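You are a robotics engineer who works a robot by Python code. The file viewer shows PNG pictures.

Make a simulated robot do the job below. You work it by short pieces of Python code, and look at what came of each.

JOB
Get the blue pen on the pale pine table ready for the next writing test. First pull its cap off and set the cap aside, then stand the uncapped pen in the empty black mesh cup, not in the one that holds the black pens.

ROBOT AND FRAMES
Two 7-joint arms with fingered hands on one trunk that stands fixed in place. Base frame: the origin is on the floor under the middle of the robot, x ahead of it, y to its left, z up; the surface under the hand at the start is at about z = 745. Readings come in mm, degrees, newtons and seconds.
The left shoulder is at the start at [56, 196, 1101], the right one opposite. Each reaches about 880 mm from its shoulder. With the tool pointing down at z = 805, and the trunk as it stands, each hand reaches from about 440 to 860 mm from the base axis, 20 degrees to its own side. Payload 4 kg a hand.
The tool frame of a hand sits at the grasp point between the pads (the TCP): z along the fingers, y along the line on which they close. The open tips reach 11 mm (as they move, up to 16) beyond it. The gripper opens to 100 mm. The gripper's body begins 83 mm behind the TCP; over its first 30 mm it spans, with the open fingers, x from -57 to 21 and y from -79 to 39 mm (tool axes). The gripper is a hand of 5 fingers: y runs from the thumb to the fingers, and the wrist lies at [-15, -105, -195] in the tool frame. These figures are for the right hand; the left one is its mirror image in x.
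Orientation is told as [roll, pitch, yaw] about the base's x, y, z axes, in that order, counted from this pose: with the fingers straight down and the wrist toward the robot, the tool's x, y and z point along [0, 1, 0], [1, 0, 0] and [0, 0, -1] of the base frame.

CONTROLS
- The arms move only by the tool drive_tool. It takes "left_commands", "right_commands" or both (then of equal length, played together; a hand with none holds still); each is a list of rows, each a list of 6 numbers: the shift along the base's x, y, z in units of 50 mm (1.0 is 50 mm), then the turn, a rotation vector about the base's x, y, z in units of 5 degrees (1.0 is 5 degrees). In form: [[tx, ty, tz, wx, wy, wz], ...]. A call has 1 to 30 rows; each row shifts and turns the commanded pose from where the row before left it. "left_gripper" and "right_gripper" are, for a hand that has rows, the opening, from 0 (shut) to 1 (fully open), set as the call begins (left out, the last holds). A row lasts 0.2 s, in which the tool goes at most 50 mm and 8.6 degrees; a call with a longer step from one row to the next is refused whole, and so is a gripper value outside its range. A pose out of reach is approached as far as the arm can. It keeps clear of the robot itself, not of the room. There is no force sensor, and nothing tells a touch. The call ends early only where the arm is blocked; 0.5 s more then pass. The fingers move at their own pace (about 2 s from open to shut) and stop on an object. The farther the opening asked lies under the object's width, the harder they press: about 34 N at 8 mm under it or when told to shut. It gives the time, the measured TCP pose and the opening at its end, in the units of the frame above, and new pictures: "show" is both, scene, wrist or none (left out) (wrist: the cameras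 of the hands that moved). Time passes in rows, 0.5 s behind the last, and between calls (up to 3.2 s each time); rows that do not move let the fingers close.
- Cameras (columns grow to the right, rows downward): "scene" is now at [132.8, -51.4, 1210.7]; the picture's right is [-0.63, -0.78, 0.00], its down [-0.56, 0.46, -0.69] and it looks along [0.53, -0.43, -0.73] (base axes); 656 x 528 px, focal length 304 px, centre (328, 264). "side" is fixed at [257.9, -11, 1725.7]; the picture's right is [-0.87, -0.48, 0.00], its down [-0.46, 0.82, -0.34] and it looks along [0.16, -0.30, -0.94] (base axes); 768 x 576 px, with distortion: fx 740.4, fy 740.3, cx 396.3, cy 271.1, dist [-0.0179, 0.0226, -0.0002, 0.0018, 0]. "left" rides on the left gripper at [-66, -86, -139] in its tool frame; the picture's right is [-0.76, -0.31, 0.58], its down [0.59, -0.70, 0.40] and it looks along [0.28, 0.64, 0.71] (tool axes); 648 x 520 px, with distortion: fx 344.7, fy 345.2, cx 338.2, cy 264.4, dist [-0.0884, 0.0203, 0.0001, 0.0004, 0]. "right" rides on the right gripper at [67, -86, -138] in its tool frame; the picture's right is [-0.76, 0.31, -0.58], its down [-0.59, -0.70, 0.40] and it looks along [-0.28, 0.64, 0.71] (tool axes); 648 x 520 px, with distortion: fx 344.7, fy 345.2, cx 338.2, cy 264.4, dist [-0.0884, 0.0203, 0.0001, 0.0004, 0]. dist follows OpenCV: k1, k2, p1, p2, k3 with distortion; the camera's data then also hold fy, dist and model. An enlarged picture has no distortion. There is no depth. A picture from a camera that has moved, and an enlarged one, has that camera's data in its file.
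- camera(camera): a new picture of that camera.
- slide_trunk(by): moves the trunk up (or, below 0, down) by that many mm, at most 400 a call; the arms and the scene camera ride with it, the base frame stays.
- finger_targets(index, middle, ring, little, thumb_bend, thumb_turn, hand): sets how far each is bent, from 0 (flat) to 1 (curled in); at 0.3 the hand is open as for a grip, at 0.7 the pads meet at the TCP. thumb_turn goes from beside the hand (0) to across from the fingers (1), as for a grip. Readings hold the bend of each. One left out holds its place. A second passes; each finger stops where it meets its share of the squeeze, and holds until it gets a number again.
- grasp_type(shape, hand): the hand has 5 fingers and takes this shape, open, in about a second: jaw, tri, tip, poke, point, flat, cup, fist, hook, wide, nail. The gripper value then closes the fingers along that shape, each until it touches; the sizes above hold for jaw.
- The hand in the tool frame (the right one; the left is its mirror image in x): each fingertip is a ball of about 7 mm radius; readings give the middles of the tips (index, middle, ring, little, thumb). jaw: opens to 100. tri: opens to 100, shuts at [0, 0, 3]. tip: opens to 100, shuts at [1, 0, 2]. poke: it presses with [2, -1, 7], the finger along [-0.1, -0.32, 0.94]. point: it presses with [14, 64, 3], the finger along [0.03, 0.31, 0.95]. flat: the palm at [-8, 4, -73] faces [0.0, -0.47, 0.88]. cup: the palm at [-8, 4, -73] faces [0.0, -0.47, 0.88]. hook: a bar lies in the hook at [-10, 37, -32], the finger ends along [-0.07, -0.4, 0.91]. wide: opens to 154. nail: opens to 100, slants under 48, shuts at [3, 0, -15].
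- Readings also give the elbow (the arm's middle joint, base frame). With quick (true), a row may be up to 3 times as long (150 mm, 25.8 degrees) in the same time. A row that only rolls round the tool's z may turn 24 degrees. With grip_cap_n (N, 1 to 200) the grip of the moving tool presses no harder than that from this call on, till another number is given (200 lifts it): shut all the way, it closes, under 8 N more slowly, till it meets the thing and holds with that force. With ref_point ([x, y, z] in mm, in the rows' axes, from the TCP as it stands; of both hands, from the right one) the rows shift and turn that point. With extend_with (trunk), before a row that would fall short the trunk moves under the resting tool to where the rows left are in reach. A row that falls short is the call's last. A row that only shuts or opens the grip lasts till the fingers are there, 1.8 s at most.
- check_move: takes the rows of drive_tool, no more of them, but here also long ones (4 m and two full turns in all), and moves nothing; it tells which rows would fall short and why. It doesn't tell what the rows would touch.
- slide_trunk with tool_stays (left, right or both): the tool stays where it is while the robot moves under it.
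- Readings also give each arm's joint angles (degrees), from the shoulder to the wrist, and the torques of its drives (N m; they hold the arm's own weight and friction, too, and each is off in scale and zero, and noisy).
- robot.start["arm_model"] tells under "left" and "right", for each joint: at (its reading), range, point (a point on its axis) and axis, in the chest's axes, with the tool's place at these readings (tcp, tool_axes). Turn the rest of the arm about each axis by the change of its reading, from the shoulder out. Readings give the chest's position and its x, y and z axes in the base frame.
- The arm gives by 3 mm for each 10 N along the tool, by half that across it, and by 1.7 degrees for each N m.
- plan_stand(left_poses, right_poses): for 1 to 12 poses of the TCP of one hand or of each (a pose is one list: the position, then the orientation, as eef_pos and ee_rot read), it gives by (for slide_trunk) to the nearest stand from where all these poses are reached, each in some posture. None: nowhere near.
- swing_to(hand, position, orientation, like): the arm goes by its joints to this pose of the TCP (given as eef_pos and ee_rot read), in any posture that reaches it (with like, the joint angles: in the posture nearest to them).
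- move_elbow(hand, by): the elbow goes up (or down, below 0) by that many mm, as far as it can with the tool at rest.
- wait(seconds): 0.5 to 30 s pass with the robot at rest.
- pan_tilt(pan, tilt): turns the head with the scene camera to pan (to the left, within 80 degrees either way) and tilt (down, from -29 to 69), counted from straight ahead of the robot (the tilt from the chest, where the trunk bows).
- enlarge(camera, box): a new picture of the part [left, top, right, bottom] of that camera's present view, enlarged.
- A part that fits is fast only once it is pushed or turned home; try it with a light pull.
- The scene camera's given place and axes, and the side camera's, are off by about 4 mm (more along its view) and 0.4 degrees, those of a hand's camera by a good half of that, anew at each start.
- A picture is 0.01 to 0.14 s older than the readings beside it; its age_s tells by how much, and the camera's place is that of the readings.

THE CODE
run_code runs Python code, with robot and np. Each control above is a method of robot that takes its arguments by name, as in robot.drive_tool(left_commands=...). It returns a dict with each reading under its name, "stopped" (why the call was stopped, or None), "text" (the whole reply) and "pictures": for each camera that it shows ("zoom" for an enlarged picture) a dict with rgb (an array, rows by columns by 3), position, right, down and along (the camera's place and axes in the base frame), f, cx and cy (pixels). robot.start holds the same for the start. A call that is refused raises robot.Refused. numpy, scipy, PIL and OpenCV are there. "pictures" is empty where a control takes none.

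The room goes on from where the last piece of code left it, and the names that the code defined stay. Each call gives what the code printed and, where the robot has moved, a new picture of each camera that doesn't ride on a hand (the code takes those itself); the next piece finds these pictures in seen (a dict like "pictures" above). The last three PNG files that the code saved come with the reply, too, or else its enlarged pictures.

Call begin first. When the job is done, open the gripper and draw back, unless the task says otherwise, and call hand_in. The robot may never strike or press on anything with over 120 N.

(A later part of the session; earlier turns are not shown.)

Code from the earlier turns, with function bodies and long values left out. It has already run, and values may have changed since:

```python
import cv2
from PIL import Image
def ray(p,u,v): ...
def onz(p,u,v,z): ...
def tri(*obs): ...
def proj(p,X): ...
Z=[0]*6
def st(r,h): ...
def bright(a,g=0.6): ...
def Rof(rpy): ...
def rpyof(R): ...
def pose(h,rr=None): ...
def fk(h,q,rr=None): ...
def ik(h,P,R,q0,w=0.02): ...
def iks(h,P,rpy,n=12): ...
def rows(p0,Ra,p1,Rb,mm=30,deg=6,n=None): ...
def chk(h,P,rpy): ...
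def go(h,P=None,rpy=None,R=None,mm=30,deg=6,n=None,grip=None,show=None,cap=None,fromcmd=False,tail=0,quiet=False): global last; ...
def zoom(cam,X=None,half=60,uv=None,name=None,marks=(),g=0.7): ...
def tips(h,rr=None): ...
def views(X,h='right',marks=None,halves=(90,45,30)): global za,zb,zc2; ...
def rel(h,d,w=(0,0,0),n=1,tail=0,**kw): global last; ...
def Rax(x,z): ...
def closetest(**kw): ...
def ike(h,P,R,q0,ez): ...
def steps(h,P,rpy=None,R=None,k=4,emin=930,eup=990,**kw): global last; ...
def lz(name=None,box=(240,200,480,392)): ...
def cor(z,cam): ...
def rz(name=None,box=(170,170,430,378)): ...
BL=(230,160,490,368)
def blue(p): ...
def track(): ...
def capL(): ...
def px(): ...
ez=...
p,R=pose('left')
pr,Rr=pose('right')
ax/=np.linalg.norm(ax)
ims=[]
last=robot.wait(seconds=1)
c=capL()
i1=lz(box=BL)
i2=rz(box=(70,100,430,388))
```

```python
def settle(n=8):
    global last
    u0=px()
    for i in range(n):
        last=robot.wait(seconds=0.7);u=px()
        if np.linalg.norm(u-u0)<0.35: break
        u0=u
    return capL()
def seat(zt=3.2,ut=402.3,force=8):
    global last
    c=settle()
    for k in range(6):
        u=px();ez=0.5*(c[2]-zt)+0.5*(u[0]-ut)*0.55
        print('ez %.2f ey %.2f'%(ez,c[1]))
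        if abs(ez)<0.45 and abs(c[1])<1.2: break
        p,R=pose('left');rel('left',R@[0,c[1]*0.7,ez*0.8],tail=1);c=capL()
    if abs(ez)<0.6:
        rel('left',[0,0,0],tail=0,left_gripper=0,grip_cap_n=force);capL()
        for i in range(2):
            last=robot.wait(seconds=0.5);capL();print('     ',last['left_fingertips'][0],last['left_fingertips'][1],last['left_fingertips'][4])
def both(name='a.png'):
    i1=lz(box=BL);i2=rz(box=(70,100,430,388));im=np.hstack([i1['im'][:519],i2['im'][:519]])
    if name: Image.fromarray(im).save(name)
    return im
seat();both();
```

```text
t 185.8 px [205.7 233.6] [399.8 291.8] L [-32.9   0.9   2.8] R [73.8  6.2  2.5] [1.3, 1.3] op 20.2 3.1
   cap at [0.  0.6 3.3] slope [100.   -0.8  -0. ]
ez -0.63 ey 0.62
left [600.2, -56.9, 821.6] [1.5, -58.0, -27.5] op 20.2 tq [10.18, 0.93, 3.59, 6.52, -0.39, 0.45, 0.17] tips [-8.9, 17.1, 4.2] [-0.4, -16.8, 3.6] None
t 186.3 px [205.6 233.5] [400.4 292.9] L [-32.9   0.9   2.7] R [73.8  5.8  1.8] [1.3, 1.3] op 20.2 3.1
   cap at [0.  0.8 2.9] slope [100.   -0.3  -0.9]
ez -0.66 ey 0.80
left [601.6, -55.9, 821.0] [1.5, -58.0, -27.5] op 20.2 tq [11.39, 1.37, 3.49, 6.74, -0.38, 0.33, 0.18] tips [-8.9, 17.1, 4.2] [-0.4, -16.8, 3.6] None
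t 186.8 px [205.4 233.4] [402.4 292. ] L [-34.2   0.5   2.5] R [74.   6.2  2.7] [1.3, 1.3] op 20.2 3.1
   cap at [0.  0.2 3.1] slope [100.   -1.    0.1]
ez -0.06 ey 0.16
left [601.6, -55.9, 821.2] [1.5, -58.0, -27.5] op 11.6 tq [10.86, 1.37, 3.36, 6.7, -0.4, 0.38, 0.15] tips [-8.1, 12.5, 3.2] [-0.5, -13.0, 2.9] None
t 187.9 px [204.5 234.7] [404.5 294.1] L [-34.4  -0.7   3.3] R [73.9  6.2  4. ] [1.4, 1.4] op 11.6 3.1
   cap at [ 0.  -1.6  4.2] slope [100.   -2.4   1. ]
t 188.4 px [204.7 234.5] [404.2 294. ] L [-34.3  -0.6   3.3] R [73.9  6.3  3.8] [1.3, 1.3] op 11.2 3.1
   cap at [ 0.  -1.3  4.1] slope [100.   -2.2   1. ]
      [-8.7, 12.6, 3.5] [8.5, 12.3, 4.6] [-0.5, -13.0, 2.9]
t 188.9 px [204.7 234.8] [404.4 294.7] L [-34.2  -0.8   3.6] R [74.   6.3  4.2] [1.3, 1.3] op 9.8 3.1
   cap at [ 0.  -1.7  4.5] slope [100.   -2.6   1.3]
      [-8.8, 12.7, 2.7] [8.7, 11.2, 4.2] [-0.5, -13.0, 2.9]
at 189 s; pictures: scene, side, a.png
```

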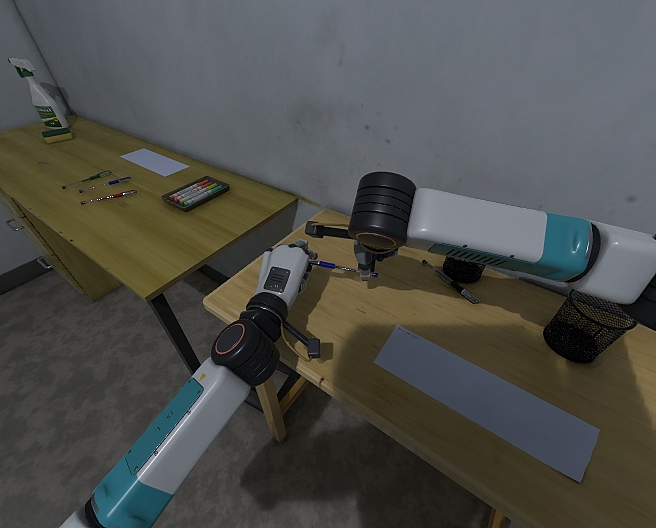

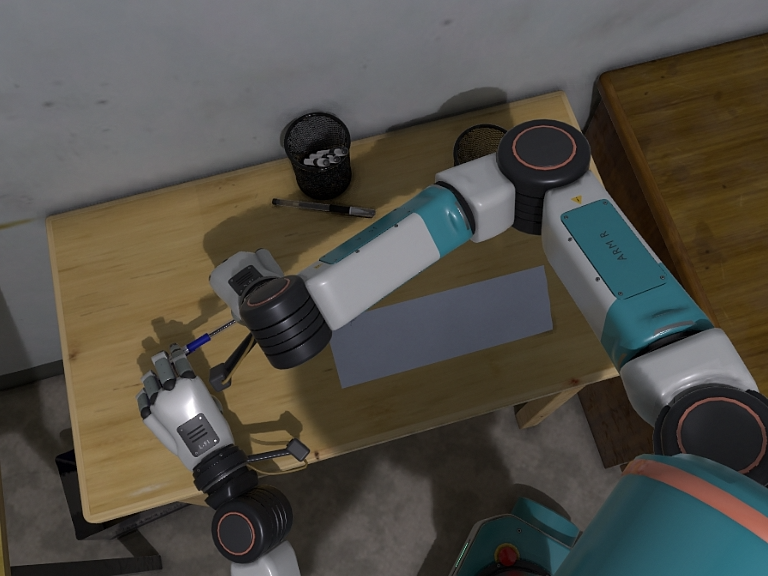

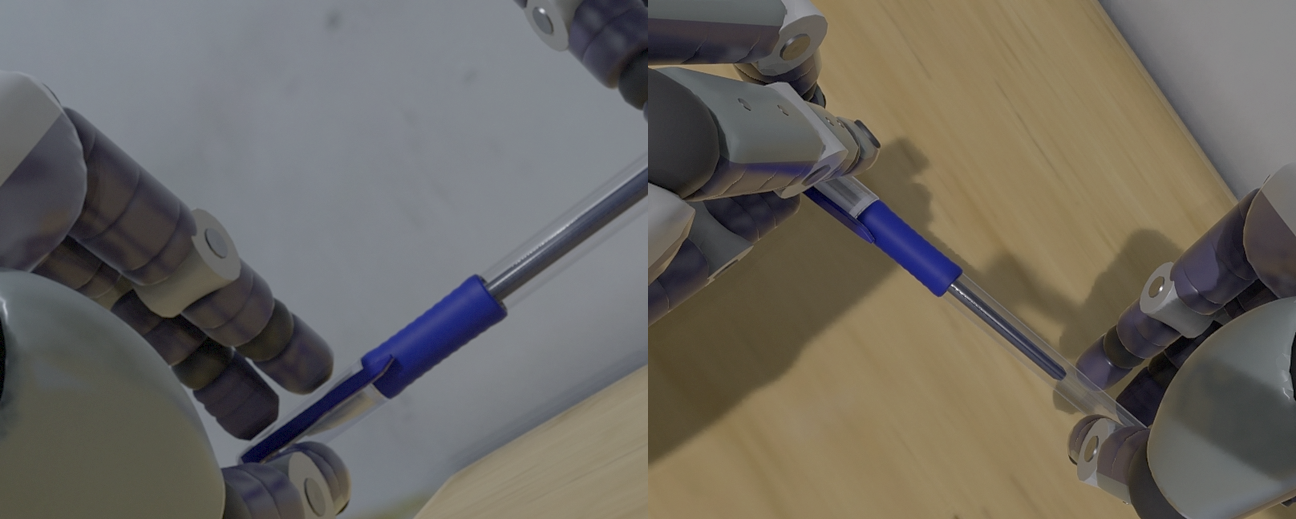

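```python
def tp(): print('     L',last['left_fingertips'][0],last['left_fingertips'][1],last['left_fingertips'][4],'R',last['right_fingertips'][0],last['right_fingertips'][1],last['right_fingertips'][4])
for i in range(3):
    last=robot.wait(seconds=0.6);c=capL();tp()
if 1.5<c[2]<6:
    rel('left',[0,0,0],tail=0,left_gripper=0,grip_cap_n=14);capL()
    for i in range(3):
        last=robot.wait(seconds=0.6);c=capL();tp()
both();
```

```text
t 189.5 px [204.2 235. ] [405.3 295.2] L [-34.3  -1.3   3.7] R [73.9  6.4  4.6] [1.4, 1.4] op 7.7 3.1
   cap at [ 0.  -2.3  4.8] slope [99.9 -3.1  1.7]
     L [-9.2, 10.5, 2.6] [9.0, 10.3, 3.8] [-0.6, -12.5, 3.3] R [9.2, 9.7, 3.1] [-10.6, 6.8, 3.7] [0.2, -11.1, 3.5]
t 190.1 px [204.5 235. ] [405.1 295.1] L [-34.3  -1.1   3.9] R [73.9  6.4  4.5] [1.3, 1.3] op 9.6 2.6
   cap at [ 0.  -2.1  4.9] slope [99.9 -2.9  1.7]
     L [-8.4, 9.5, 2.7] [9.1, 9.3, 2.8] [0.1, -10.1, 2.6] R [9.2, 9.7, 3.1] [-9.5, 7.8, 4.3] [0.2, -11.1, 3.5]
t 190.7 px [204.6 235. ] [405.1 295.1] L [-34.3  -1.1   3.8] R [73.8  6.4  4.5] [1.3, 1.3] op 9.6 2.6
   cap at [ 0.  -2.1  4.9] slope [99.9 -2.9  1.6]
     L [-8.4, 9.5, 2.7] [9.1, 9.3, 2.8] [0.1, -10.1, 2.6] R [7.8, 9.8, 3.2] [-9.5, 7.8, 4.3] [0.2, -11.1, 3.5]
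left [601.6, -56.0, 821.2] [1.5, -58.0, -27.5] op 9.1 tq [10.83, 1.07, 3.31, 6.13, -0.46, 0.37, 0.17] tips [-8.1, 8.0, 2.1] [0.1, -10.1, 2.6] None
t 191.4 px [204.4 235.1] [405.3 295.4] L [-34.2  -1.2   3.9] R [73.9  6.5  4.6] [1.4, 1.4] op 9.1 2.6
   cap at [ 0.  -2.2  5. ] slope [99.9 -3.   1.8]
t 192.0 px [204.6 235.1] [405.1 295.3] L [-34.2  -1.1   3.8] R [73.8  6.5  4.6] [1.3, 1.3] op 8.7 2.6
   cap at [ 0.  -2.1  4.9] slope [99.9 -2.9  1.7]
     L [-8.5, 8.4, 1.5] [8.4, 7.8, 3.2] [0.1, -10.1, 2.6] R [7.8, 9.8, 3.2] [-9.5, 7.8, 4.3] [0.2, -11.1, 3.5]
t 192.6 px [204.6 235. ] [405.1 295.2] L [-34.2  -1.1   3.8] R [73.8  6.5  4.5] [1.4, 1.4] op 8.7 2.6
   cap at [ 0.  -2.1  4.9] slope [99.9 -2.9  1.7]
     L [-8.5, 8.4, 1.5] [8.4, 7.8, 3.2] [0.1, -10.1, 2.6] R [7.8, 9.8, 3.2] [-9.5, 7.8, 4.3] [0.2, -11.1, 3.5]
t 193.2 px [204.7 235. ] [405.2 295.2] L [-34.3  -1.1   3.8] R [73.8  6.5  4.5] [1.4, 1.4] op 8.8 2.6
   cap at [ 0.  -2.1  4.9] slope [99.9 -2.9  1.7]
     L [-8.5, 8.4, 1.5] [8.4, 7.8, 3.2] [0.1, -10.1, 2.6] R [9.1, 9.3, 3.5] [-9.5, 7.8, 4.3] [0.2, -11.1, 3.5]
at 193 s; pictures: scene, side, a.png
```

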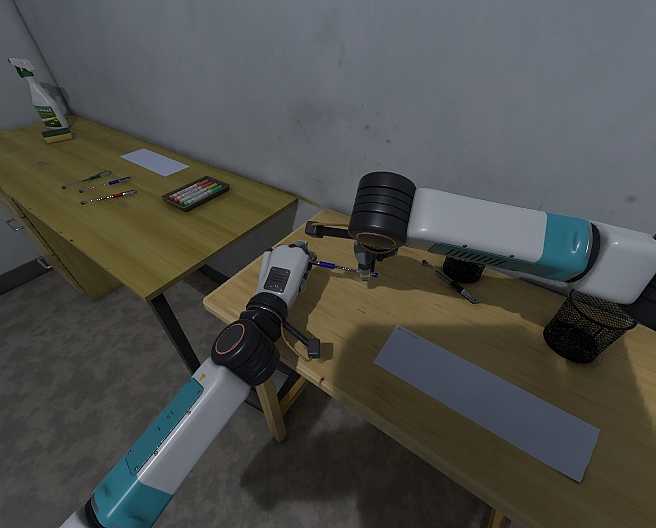

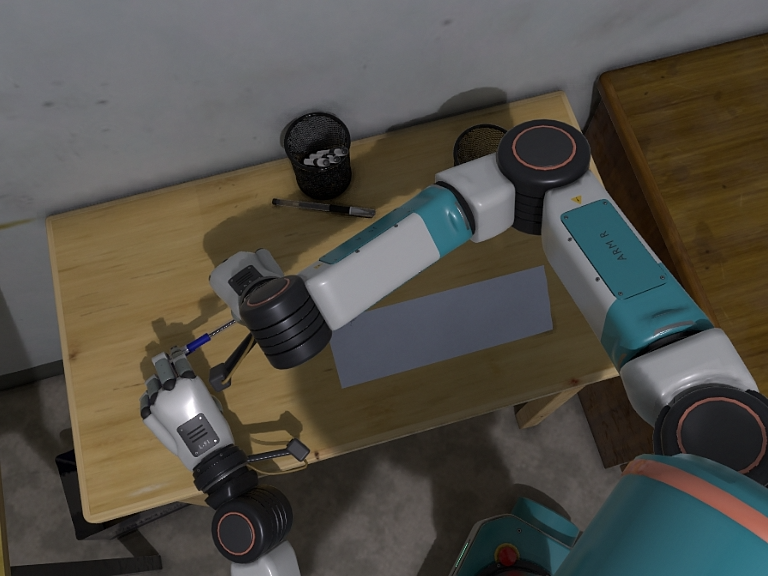

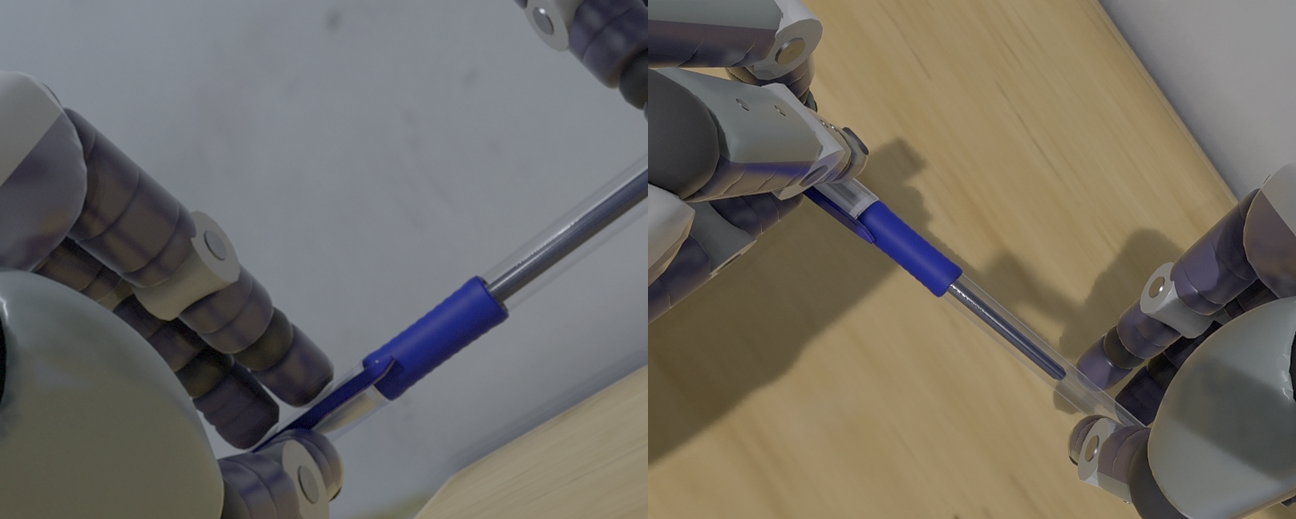

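```python
rel('right',[0,0,0],tail=1,right_gripper=0,grip_cap_n=14);track();tp()
p,R=pose('left');pr,Rr=pose('right')
ax=(p+R@[0,-1.5,4])-(pr+Rr@[0,-1,3]);ax/=np.linalg.norm(ax);print(ax*100)
ims=[];u0=px()
for k in range(3):
    rel('left',ax*2.0,tail=0);track();tp();print('     Rtq',last['right_joint torques'])
    ims.append(both(None))
    if np.linalg.norm(px()-u0)>7: break
Image.fromarray(np.vstack(ims[-2:])).save('a.png')
```

```text
right [556.8, -156.6, 821.9] [0.2, 0.2, -21.5] op 3.1 tq [13.94, 2.53, 5.91, 2.1, -0.58, 0.24, 0.15] tips [7.7, 8.8, 3.2] [-0.6, -9.7, 3.5] None
t 193.9 px [203.7 233.9] [404.8 295.4] L [-34.1  -0.9   3.8] R [74.4  6.5  4.3] [1.4, 1.4] op 9.0 3.1
     L [-8.5, 8.4, 1.5] [8.4, 7.8, 3.2] [0.1, -10.1, 2.6] R [7.7, 8.8, 3.2] [-7.0, 7.9, 4.3] [-0.6, -9.7, 3.5]
[43.6 90.  -1. ]
left [600.7, -54.8, 820.6] [1.6, -58.0, -27.7] op 9.0 tq [10.59, 1.17, 4.47, 6.35, -0.52, 0.26, 0.15] tips [-8.5, 8.4, 1.5] [0.1, -10.1, 2.6] None
t 194.6 px [202.7 234.4] [405.4 294.8] L [-33.9   0.3   3.6] R [74.8  5.7  3.9] [1.2, 1.2] op 9.0 3.1
     L [-8.5, 8.4, 1.5] [8.4, 7.8, 3.2] [0.1, -10.1, 2.6] R [7.7, 8.8, 3.2] [-6.9, 7.9, 3.3] [-0.6, -9.7, 3.5]
     Rtq [13.7, 2.13, 6.02, 2.15, -0.58, -0.06, 0.03]
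left [602.0, -52.1, 821.9] [1.5, -58.0, -27.6] op 8.9 tq [11.33, 2.15, 5.09, 5.94, -0.52, 0.0, 0.07] tips [-8.5, 8.4, 1.5] [0.1, -10.1, 2.6] None
t 195.0 px [202.3 233.8] [406.  294.7] L [-35.7  -1.1   4.9] R [75.6  6.4  4.2] [1.1, 1.1] op 8.9 3.1
     L [-8.5, 8.4, 1.5] [8.4, 7.8, 3.2] [0.1, -10.1, 2.6] R [7.7, 8.8, 3.2] [-6.9, 7.9, 3.3] [-0.6, -9.7, 3.5]
     Rtq [13.85, 2.93, 5.59, 1.59, -0.58, -0.37, -0.05]
left [601.3, -52.9, 822.0] [1.5, -58.0, -27.6] op 8.9 tq [11.28, 3.16, 5.56, 6.16, -0.63, -0.34, 0.03] tips [-8.5, 8.4, 1.5] [0.1, -10.1, 2.6] None
t 195.7 px [201.3 233.9] [407.  293.8] L [-34.1  -0.1   5.6] R [75.8  7.6  3.5] [2.3, 2.3] op 8.9 3.1
     L [-8.5, 8.4, 1.5] [8.4, 7.8, 3.2] [0.1, -10.1, 2.6] R [7.7, 8.8, 3.2] [-6.9, 7.9, 3.3] [1.2, -10.1, 2.6]
     Rtq [13.44, 4.11, 5.23, 1.65, -0.59, -0.58, -0.11]
at 196 s; pictures: scene, side, a.png
```

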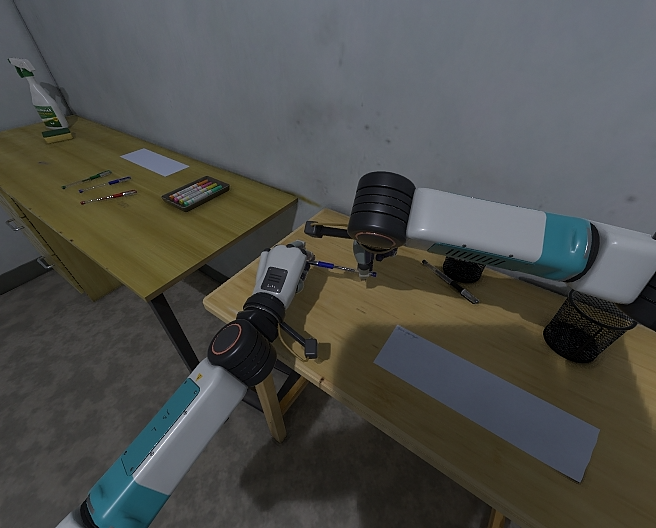

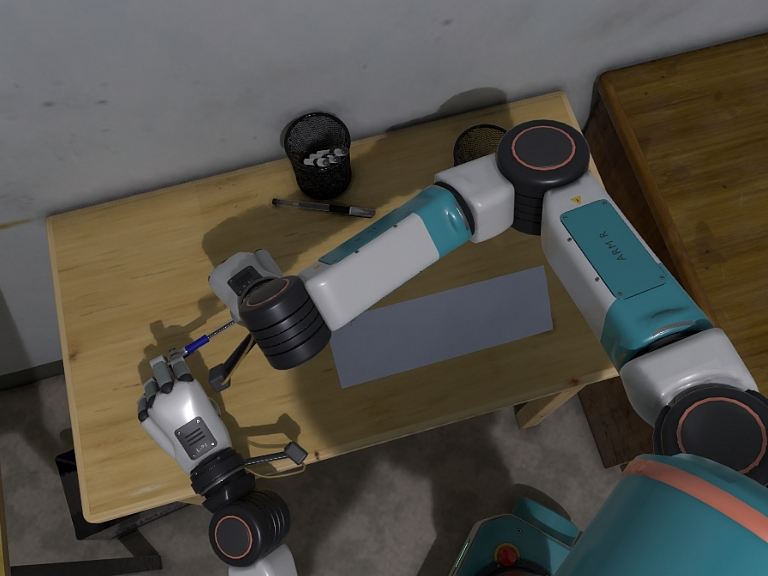

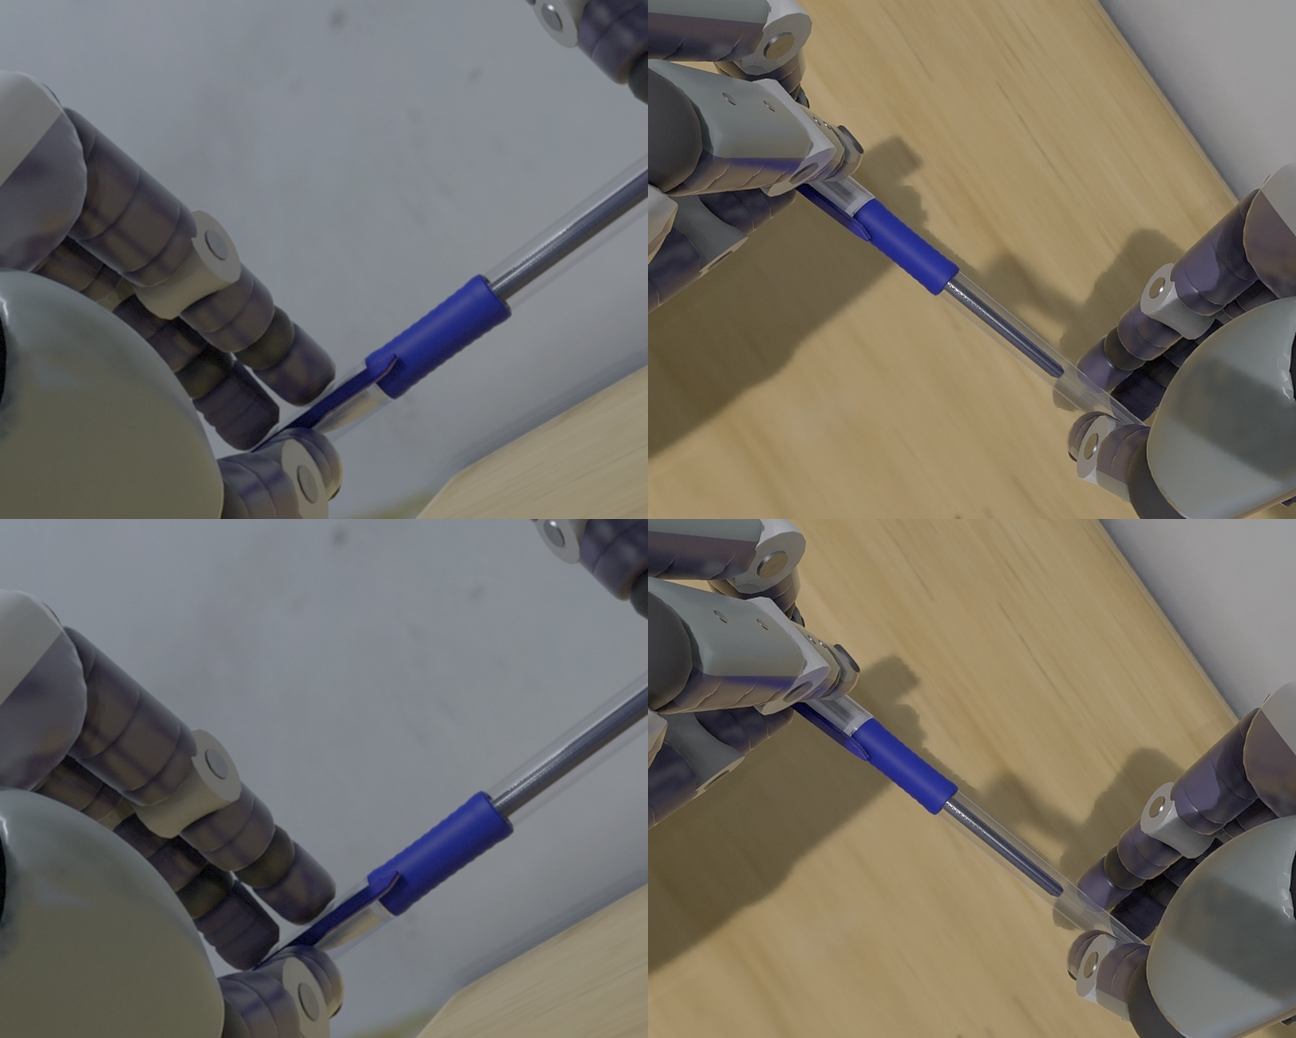

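```python
def pxr():
    return blue(robot.camera(camera='right')['pictures']['right'])[0]
ims=[];u0=px();v0=pxr()
for k in range(5):
    rel('left',ax*2.0,tail=0);track();tp();print('     Rtq',last['right_joint torques'])
    ims.append(both(None))
    if np.linalg.norm(px()-u0)>6 or np.linalg.norm(pxr()-v0)>6: break
Image.fromarray(np.vstack(ims[-2:])).save('a.png')
```

```text
left [601.8, -48.8, 821.6] [1.6, -58.0, -27.5] op 8.3 tq [10.61, 0.54, 3.75, 6.9, -0.39, 0.44, 0.22] tips [-8.7, 9.8, 3.1] [-0.4, -6.3, 0.9] None
t 196.4 px [205.9 233.2] [420.7 289.3] L [-40.3  -0.3   7.4] R [75.5  8.   5.6] [1.9, 1.9] op 8.3 3.3
     L [-8.7, 9.8, 3.1] [9.6, 6.5, 2.7] [-0.4, -6.3, 0.9] R [8.2, 10.0, 3.0] [-10.0, 7.2, 3.2] [0.2, -10.0, 3.1]
     Rtq [13.76, 2.95, 5.73, 2.28, -0.6, 0.12, 0.04]
at 197 s; pictures: scene, side, a.png
```

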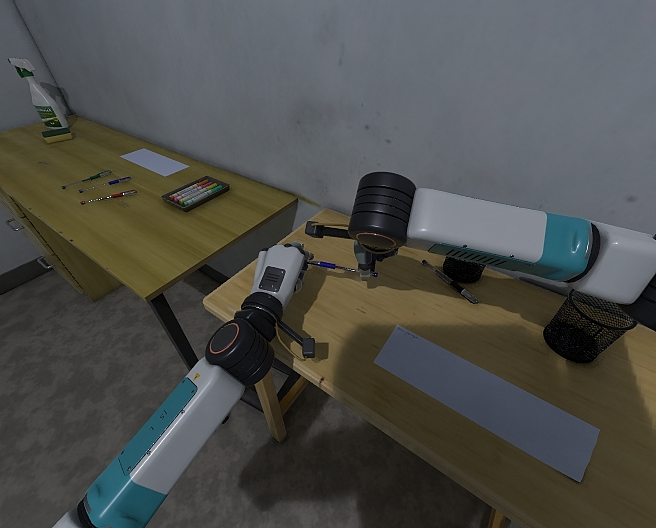

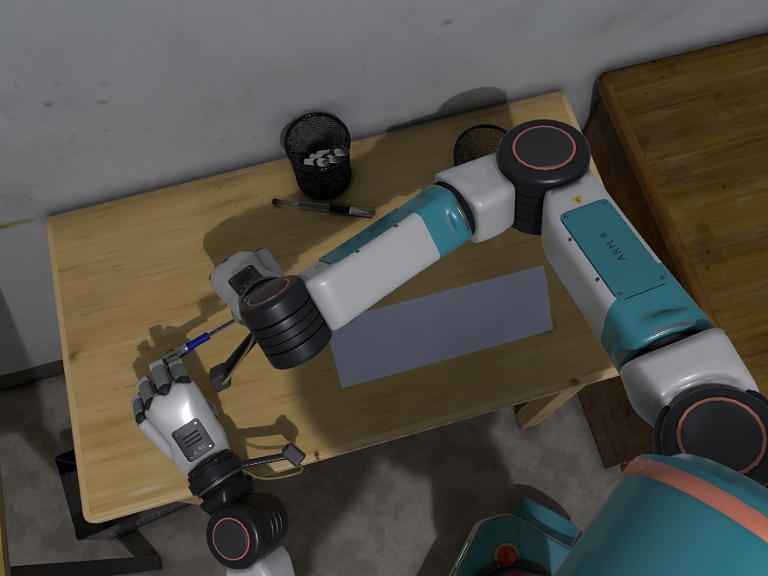

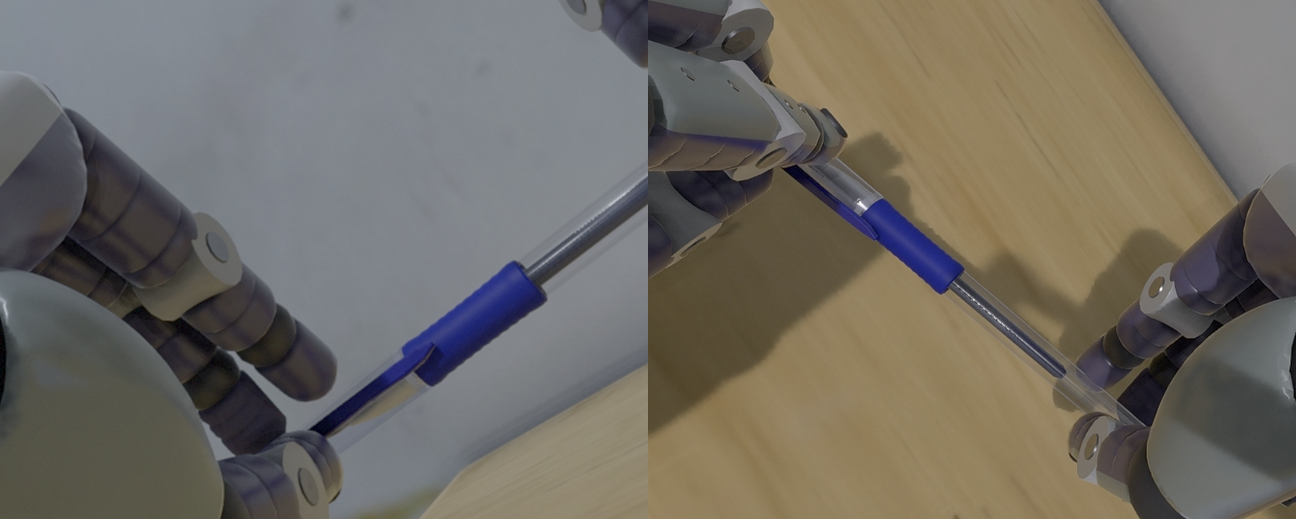

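```python
rel('left',[0,0,0],tail=0,left_gripper=0.2)
rel('right',[0,0,0],right_gripper=0,grip_cap_n=8)
rel('left',-ax*8,n=2,tail=1);c=capL()
def seat(zt=2.4,yt=-1.4,force=3):
    global last
    c=settle()
    for k in range(7):
        XL=track.last;xe=XL[0]+33.0
        ez=c[2]-zt;ey=c[1]-yt
        print('ez %.2f ey %.2f ex %.2f'%(ez,ey,xe))
        if abs(ez)<0.45 and abs(ey)<0.6: break
        p,R=pose('left');rel('left',R@[xe*0.5 if abs(xe)>1.5 else 0,ey*0.8,ez*0.8],tail=1);c=capL()
    if abs(ez)<0.6:
        rel('left',[0,0,0],tail=0,left_gripper=0,grip_cap_n=force);capL();tp()
        for i in range(3):
            last=robot.wait(seconds=0.7);c=capL();tp()
    return c
def capL():
    XL=track();p,R=pose('left');pr,Rr=pose('right')
    g=R.T@(XL-p)+[0,0,0.5];b=R.T@(pr+Rr@[0,-1,3]-p);track.last=g
    c=g+(g-b)*(-g[0])/(g[0]-b[0]);print('   cap at',c,'slope',100*(g-b)/np.linalg.norm(g-b));return c
c=seat();both();
```

```text
left [601.8, -49.2, 821.6] [1.6, -58.0, -27.5] op 17.9 tq [10.65, 0.97, 3.48, 6.71, -0.41, 0.36, 0.2] tips [-9.0, 16.9, 3.9] [0.6, -17.6, 2.8] None
right [555.4, -157.1, 822.0] [0.2, 0.3, -21.5] op 6.4 tq [13.78, 2.25, 5.63, 1.9, -0.59, 0.11, 0.06] tips [8.2, 10.0, 3.0] [-0.2, -9.8, 2.8] None
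left [600.0, -57.2, 821.3] [1.6, -58.0, -27.5] op 17.9 tq [10.46, 0.3, 3.7, 6.31, -0.51, 0.49, 0.18] tips [-9.0, 16.9, 3.9] [0.6, -17.6, 2.8] None
t 199.3 px [198.7 241.5] [401.6 297.4] L [-33.   -3.4  -0.8] R [74.9  1.5  4. ] [2.5, 2.5] op 17.9 3.6
   cap at [ 0.  -5.3 -1.6] slope [99.8 -5.7 -4.1]
t 201.4 px [199.7 239.2] [401.2 296.6] L [-31.7  -2.7   0.8] R [76.1  2.8  4.2] [1.7, 1.7] op 17.9 3.6
   cap at [ 0.  -4.3  0.5] slope [99.8 -5.1 -2.4]
ez -1.87 ey -2.93 ex 1.26
left [597.6, -56.2, 820.9] [1.6, -58.0, -27.5] op 17.9 tq [10.99, 1.41, 3.07, 6.62, -0.38, 0.39, 0.12] tips [-9.0, 16.9, 3.9] [0.6, -17.6, 2.8] None
t 202.0 px [199.5 239.1] [402.2 295.1] L [-32.1  -0.7   1.4] R [75.6  2.1  3.3] [2.2, 2.2] op 17.9 3.6
   cap at [ 0.  -2.2  0.6] slope [99.8 -4.5 -3.9]
ez -1.75 ey -0.76 ex 0.91
left [596.2, -55.6, 821.3] [1.6, -58.0, -27.5] op 17.9 tq [10.51, 1.42, 3.61, 6.6, -0.46, 0.39, 0.11] tips [-9.0, 16.9, 3.9] [0.6, -17.6, 2.8] None
t 202.5 px [199.4 239. ] [400.7 294.7] L [-31.4  -0.8   3.7] R [76.2  2.6  4.2] [1.6, 1.6] op 17.9 3.6
   cap at [ 0.  -2.4  3.4] slope [99.8 -5.2 -2.7]
ez 0.97 ey -1.02 ex 1.65
left [596.4, -54.5, 819.4] [1.6, -58.0, -27.5] op 17.9 tq [9.8, 1.34, 3.86, 6.91, -0.42, 0.43, 0.23] tips [-9.0, 16.9, 3.9] [0.6, -17.6, 2.8] None
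t 203.0 px [199.4 239. ] [401.6 292.7] L [-31.4   0.5   3.6] R [77.1  3.   4.8] [0.8, 0.8] op 17.9 3.6
   cap at [ 0.  -1.2  3.5] slope [99.8 -5.6 -1.9]
ez 1.15 ey 0.16 ex 1.60
left [598.9, -53.8, 819.8] [1.6, -58.0, -27.5] op 17.9 tq [10.95, 1.12, 3.16, 6.52, -0.39, 0.33, 0.14] tips [-9.0, 16.9, 3.9] [0.6, -17.6, 2.8] None
t 203.8 px [199.7 238. ] [402.6 291.7] L [-34.    0.4   1. ] R [76.3  2.6  3.2] [1.6, 1.6] op 17.9 3.6
   cap at [ 0.  -1.   0.3] slope [99.9 -4.1 -3.4]
ez -2.07 ey 0.45 ex -1.04
left [597.2, -53.3, 820.0] [1.6, -58.0, -27.5] op 17.9 tq [10.62, 0.98, 2.82, 6.78, -0.37, 0.38, 0.18] tips [-9.0, 16.9, 3.9] [0.6, -17.6, 2.8] None
t 204.5 px [205.2 231.9] [406.3 294.3] L [-33.9   2.6   8.5] R [75.7  8.6  5.2] [2.3, 2.3] op 17.9 3.5
   cap at [ 0.   1.8 10.4] slope [99.9 -2.3  4.2]
ez 8.05 ey 3.19 ex -0.88
left [601.8, -57.2, 820.6] [1.6, -58.0, -27.5] op 17.9 tq [9.99, 0.51, 3.23, 6.86, -0.46, 0.33, 0.09] tips [-9.0, 16.9, 3.9] [0.6, -17.6, 2.8] None
t 205.2 px [203.9 233.8] [401.4 293.4] L [-32.2  -2.2   3.7] R [76.   7.7  6.1] [2.0, 2.0] op 17.9 3.5
   cap at [ 0.  -3.5  5.5] slope [99.8 -3.9  4. ]
ez 3.08 ey -2.06 ex 0.85
left [604.7, -58.6, 816.5] [1.6, -58.2, -27.6] op 17.9 tq [10.25, -0.19, 3.64, 6.31, -0.51, 0.4, 0.18] tips [-9.0, 16.9, 3.9] [0.6, -17.6, 2.8] None
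t 205.7 px [203.9 233.9] [398.  289.4] L [-32.4   0.4  -2.8] R [75.8  6.6  4.5] [2.0, 2.0] op 17.9 3.5
   cap at [ 0.  -0.5 -1.7] slope [99.9 -2.9  1.7]
at 206 s; pictures: scene, side, a.png
```

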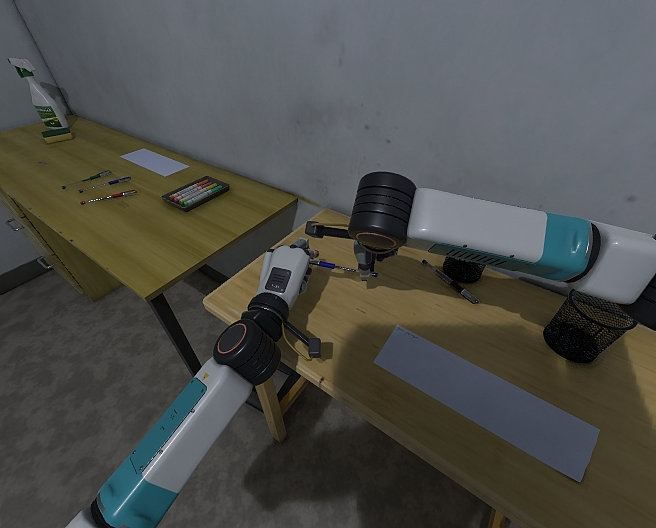

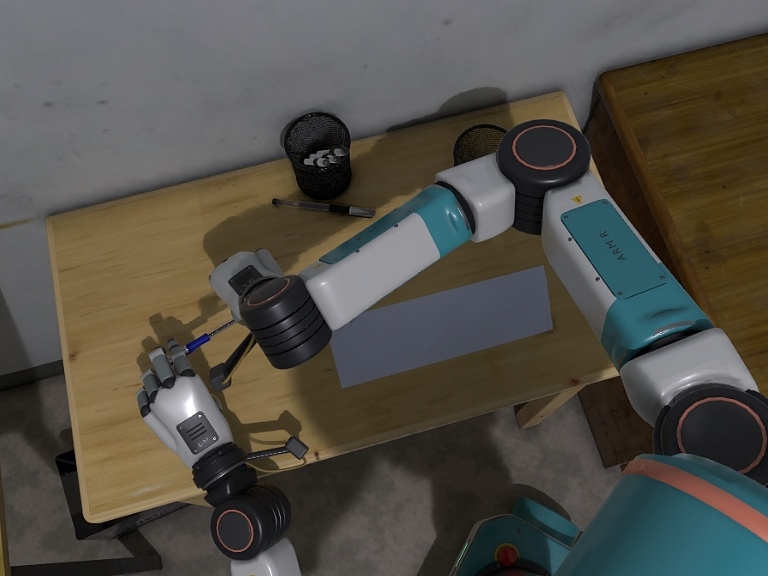

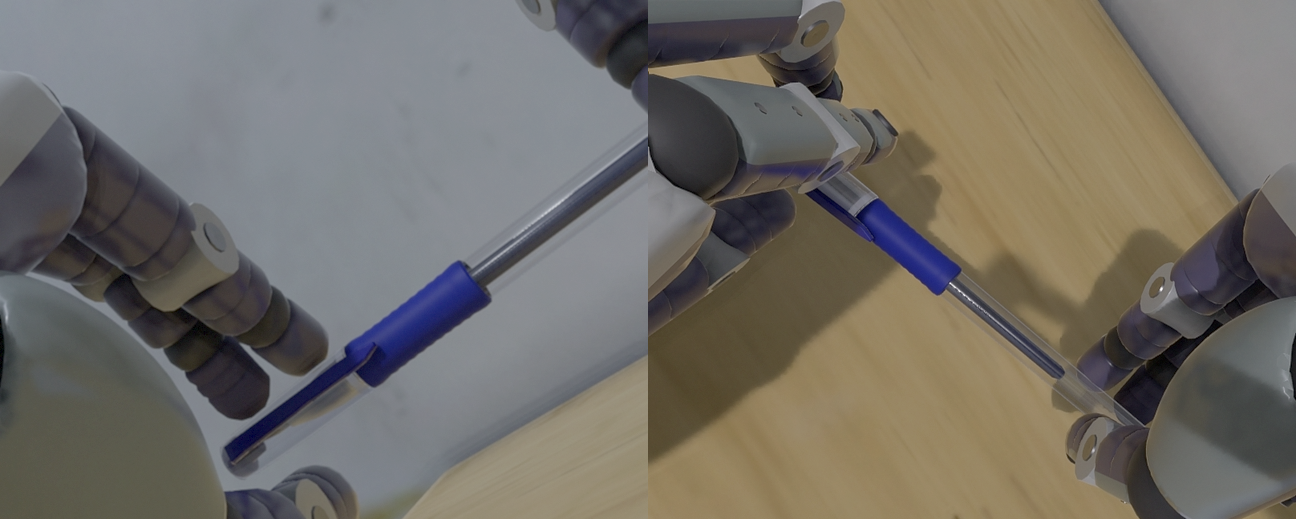

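```python
def lineL(show=False):
    """pen axis in the left camera: offset at the pinch, as y*cos+z*sin mix, in mm"""
    z=robot.enlarge(camera='left',box=[300,200,520,376])['pictures']['zoom']
    a=z['rgb'].astype(int);m=((a[...,2]>1.7*a[...,0]+6)&(a[...,2]>1.7*a[...,1]+6)).astype(np.uint8)
    m=cv2.morphologyEx(m,cv2.MORPH_CLOSE,np.ones((5,5),np.uint8))
    m=cv2.morphologyEx(m,cv2.MORPH_OPEN,cv2.getStructuringElement(cv2.MORPH_ELLIPSE,(31,31)))
    n,lab,stats,cen=cv2.connectedComponentsWithStats(m);k=1+np.argmax(stats[1:,4])
    ys,xs=np.nonzero(lab==k);P=np.c_[xs,ys].astype(float);c=P.mean(0)
    d=np.linalg.svd(P-c,full_matrices=False)[2][0];d*=np.sign(d[0]);nn=np.array([-d[1],d[0]])
    s=(P-c)@d;t=(P-c)@nn;L=s.max()-s.min();mid=[];wid=[]
    for s0 in np.arange(-0.22*L,0.3*L,3):
        tt=t[np.abs(s-s0)<1.5];mid.append((s0,(np.percentile(tt,2)+np.percentile(tt,98))/2));wid.append(len(tt)/3)
    mid=np.array(mid);b=np.polyfit(mid[:,0],mid[:,1],1)
    A=c+d*(-50)+nn*np.polyval(b,-50);B=c+d*50+nn*np.polyval(b,50)
    p,R=pose('left');o,r1=ray(z,*A);_,r2=ray(z,*B);_,rc=ray(z,*c)
    o=R.T@(o-p);N=R.T@np.cross(r1,r2);N/=np.linalg.norm(N);N*=np.sign(N[1]);rc=R.T@rc
    zat=lambda y:(N@o-N[1]*y)/N[2]
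    g=o+rc*(-1.0-o[1])/rc[1]
    if show:
        im=bright(z['rgb']).copy();e=(B-A)*5
        cv2.line(im,tuple((A-e).astype(int)),tuple((B+e).astype(int)),(255,0,0),1);Image.fromarray(im).save('b.png')
    return dict(z=zat(-1.0),N=N,w=np.mean(wid),gx=g[0],gz=g[2])
for i in range(3):
    q_=lineL(True);print({k:np.round(v,2).tolist() for k,v in q_.items()})
c=capL()
```

```text
{'z': -3.75, 'N': [0.03, 0.84, -0.54], 'w': 56.29, 'gx': -34.12, 'gz': -5.71}
{'z': -3.8, 'N': [0.03, 0.84, -0.54], 'w': 56.32, 'gx': -34.14, 'gz': -5.71}
{'z': -3.91, 'N': [0.03, 0.84, -0.54], 'w': 56.31, 'gx': -34.14, 'gz': -5.71}
t 205.7 px [203.9 233.9] [397.9 289.5] L [-32.4   0.4  -2.8] R [75.8  6.6  4.5] [2.0, 2.0] op 17.9 3.5
   cap at [ 0.  -0.5 -1.7] slope [99.9 -2.9  1.7]
at 206 s; pictures: b.png
```

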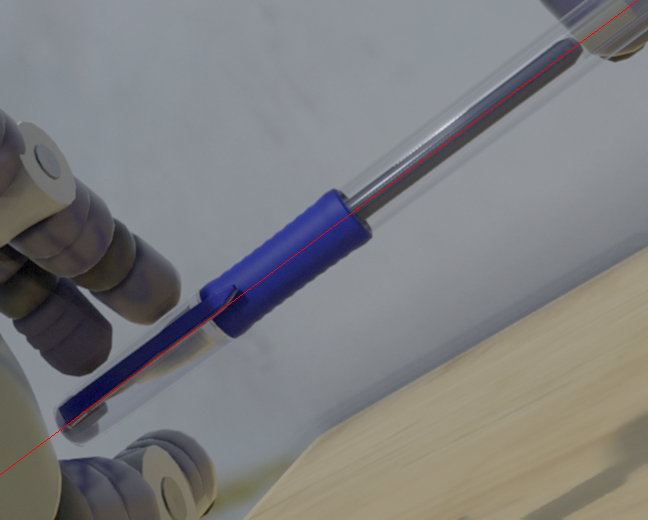

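```python
def blobL():
    z=robot.enlarge(camera='left',box=[300,200,520,376])['pictures']['zoom']
    a=z['rgb'].astype(int);m=((a[...,2]>1.7*a[...,0]+6)&(a[...,2]>1.7*a[...,1]+6)).astype(np.uint8)
    m=cv2.morphologyEx(m,cv2.MORPH_CLOSE,np.ones((5,5),np.uint8))
    m=cv2.morphologyEx(m,cv2.MORPH_OPEN,cv2.getStructuringElement(cv2.MORPH_ELLIPSE,(31,31)))
    n,lab,stats,cen=cv2.connectedComponentsWithStats(m);k=1+np.argmax(stats[1:,4])
    ys,xs=np.nonzero(lab==k);P=np.c_[xs,ys].astype(float);c=P.mean(0)
    d=np.linalg.svd(P-c,full_matrices=False)[2][0];s=(P-c)@d
    w=np.sum(np.abs(s)<45)/90.
    p,R=pose('left');o,rc=ray(z,c[0]+6,c[1]+1.5)
    return R.T@(o-p),R.T@rc/(rc@z['along']),w
o_,r_,w_=blobL();KW=w_*((np.array([-32.4,0.4,-2.8])-o_)@r_)/(r_@r_);print(KW,o_+r_*KW/w_)
def capC(v=True):
    o,r,w=blobL();g=o+r*KW/w+[0,0,0.5]
    p,R=pose('left');pr,Rr=pose('right');b=R.T@(pr+Rr@[0,-1,3]-p)
    c=g+(g-b)*(-g[0])/(g[0]-b[0]);capC.g=g
    gy=o+r*((-1.2+(b[1]+1.2)*g[0]/b[0])-o[1])/r[1]+[0,0,0.5];cz=gy+(gy-b)*(-gy[0])/(gy[0]-b[0]);capC.cz=cz[2]
    if v: print('t',last['t'],'grip',g,'cap',c,'z if shut %.1f'%cz[2],'op',last['left_opening'],last['right_opening'])
    return c
def align(zt=2.3,yt=-0.8,n=8):
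    global last
    c=capC()
    for k in range(n):
        ez=c[2]-zt;ey=c[1]-yt;ex=capC.g[0]+33
        if abs(ez)<0.5 and abs(ey)<0.7: return True
        p,R=pose('left');rel_=R@[ex*0.6 if abs(ex)>1.5 else 0,ey*0.8,ez*0.8]
        last=robot.drive_tool(left_commands=[list(map(float,np.r_[rel_/50,0,0,0])),Z,Z]);c=capC()
    return False
if align():
    rel('left',[0,0,0],tail=0,left_gripper=0,grip_cap_n=3);capC();tp()
    for i in range(3):
        last=robot.wait(seconds=0.7);capC();tp()
    capL()
both();
```

```text
9083.088796553524 [-34.1   0.2  -2.3]
t 205.7 grip [-34.1   0.2  -2. ] cap [ 0.  -1.  -1.2] z if shut -1.6 op 17.9 3.5
t 206.4 grip [-35.7  -0.1   1.7] cap [ 0.  -1.8  2.6] z if shut 3.6 op 17.9 3.5
t 207.1 grip [-33.2   1.8   1.1] cap [0.  0.6 2. ] z if shut -0.8 op 17.9 3.5
t 207.8 grip [-33.2  -1.    1.2] cap [ 0.  -2.6  2. ] z if shut 4.1 op 17.9 3.5
t 208.5 grip [-32.7   1.9   0.9] cap [0.  0.4 1.5] z if shut -1.0 op 17.9 3.5
t 209.2 grip [-32.6   2.1   1.3] cap [0.  0.6 2.1] z if shut -0.8 op 17.9 3.5
t 209.9 grip [-33.4   0.8   1.4] cap [ 0.  -0.1  1.9] z if shut 0.0 op 17.9 3.5
t 210.7 grip [-32.5  -0.2   3. ] cap [ 0.  -0.9  4. ] z if shut 3.6 op 17.9 3.5
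t 211.4 grip [-34.9  -3.4   1.8] cap [ 0.  -5.2  2.1] z if shut 8.6 op 17.9 3.4
at 211 s; pictures: scene, side, a.png
```

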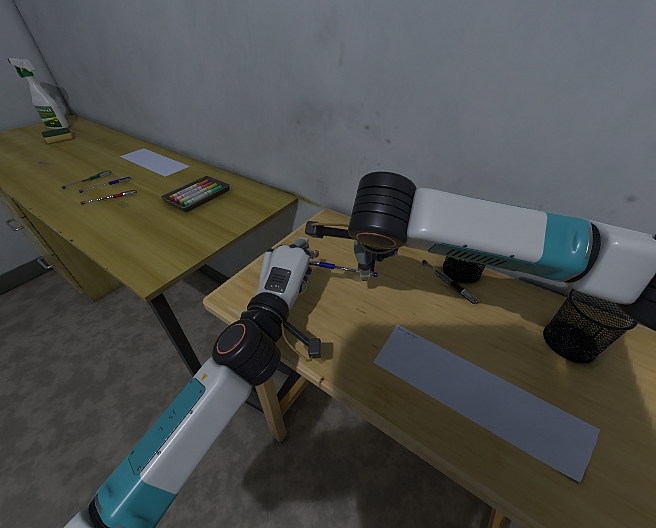

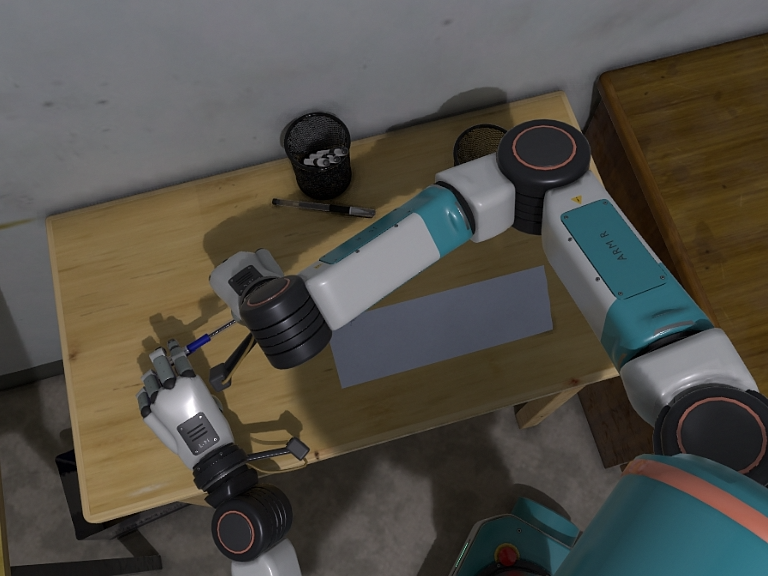

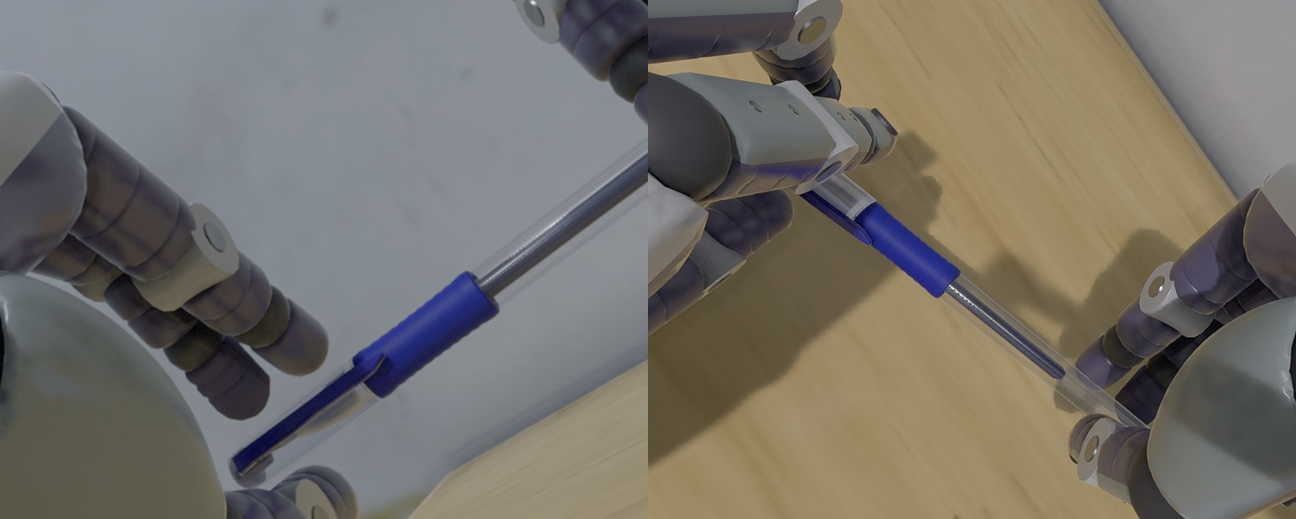

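```python
def align(zt=2.3,yt=-0.8,n=10,tz=0.7,ty=1.5):
    global last
    c=capC()
    for k in range(n):
        ez=c[2]-zt;ey=c[1]-yt;ex=capC.g[0]+33
        if abs(ez)<tz and abs(ey)<ty: return True
        p,R=pose('left');rel_=R@[ex*0.6 if abs(ex)>2 else 0,ey*0.6,ez*0.7]
        last=robot.drive_tool(left_commands=[list(map(float,np.r_[rel_/50,0,0,0])),Z,Z]);c=capC()
    return False
if align():
    rel('left',[0,0,0],tail=0,left_gripper=0,grip_cap_n=4);capC();tp()
    for i in range(4):
        last=robot.wait(seconds=0.7);capC();tp()
    capL()
both();
```

```text
t 211.4 grip [-34.9  -3.4   1.7] cap [ 0.  -5.2  2.1] z if shut 8.6 op 17.9 3.4
t 212.4 grip [-34.5   0.2   0.8] cap [ 0.  -1.4  1.5] z if shut 1.7 op 17.9 3.4
t 213.0 grip [-34.7   0.8   1.2] cap [ 0.  -0.9  2. ] z if shut 1.6 op 17.9 3.4
left [601.5, -56.6, 816.4] [1.7, -58.0, -27.6] op 9.1 tq [10.76, 1.09, 3.28, 7.02, -0.37, 0.43, 0.19] tips [-8.0, 9.7, 2.8] [0.5, -13.1, 2.3] None
t 214.1 grip [-35.1  -1.1   1.7] cap [ 0.  -3.8  2.8] z if shut 7.0 op 9.1 3.4
     L [-8.0, 9.7, 2.8] [8.4, 8.9, 4.1] [0.5, -13.1, 2.3] R [9.2, 9.7, 2.8] [-9.0, 7.7, 3.2] [0.2, -11.1, 3.3]
t 214.8 grip [-35.3  -1.7   1.5] cap [ 0.  -4.7  2.4] z if shut 8.1 op 5.6 3.8
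     L [-9.9, 9.2, 2.8] [8.5, 7.5, 4.1] [0.5, -13.1, 2.3] R [9.2, 9.7, 2.8] [-9.0, 7.7, 3.2] [0.2, -11.1, 3.3]
t 215.5 grip [-35.1  -1.2   2.9] cap [ 0.  -3.9  4.5] z if shut 8.9 op 4.8 3.8
     L [-9.9, 9.2, 2.8] [8.5, 7.5, 4.1] [0.2, -12.3, 2.9] R [9.2, 9.7, 2.8] [-9.4, 7.7, 3.0] [0.2, -11.1, 3.3]
t 216.2 grip [-35.1  -1.3   2.7] cap [ 0.  -4.1  4.2] z if shut 9.0 op 4.8 3.8
     L [-9.9, 9.2, 2.8] [8.5, 7.5, 4.1] [0.2, -12.3, 2.9] R [9.2, 9.7, 2.8] [-9.4, 7.7, 3.0] [0.2, -11.1, 3.3]
t 216.9 grip [-35.1  -1.5   2.6] cap [ 0.  -4.3  4.1] z if shut 9.2 op 4.8 3.8
     L [-9.0, 8.0, 2.3] [8.5, 7.5, 4.1] [0.2, -12.3, 2.9] R [9.2, 9.7, 2.8] [-9.4, 7.7, 3.0] [0.2, -11.1, 3.3]
t 216.9 px [202.1 238. ] [404.3 294.2] L [-33.2  -0.9   2.3] R [75.5  6.7  8.3] [2.1, 2.1] op 4.8 3.8
   cap at [ 0.  -3.3  4.3] slope [99.6 -7.1  4.5]
at 217 s; pictures: scene, side, a.png
```

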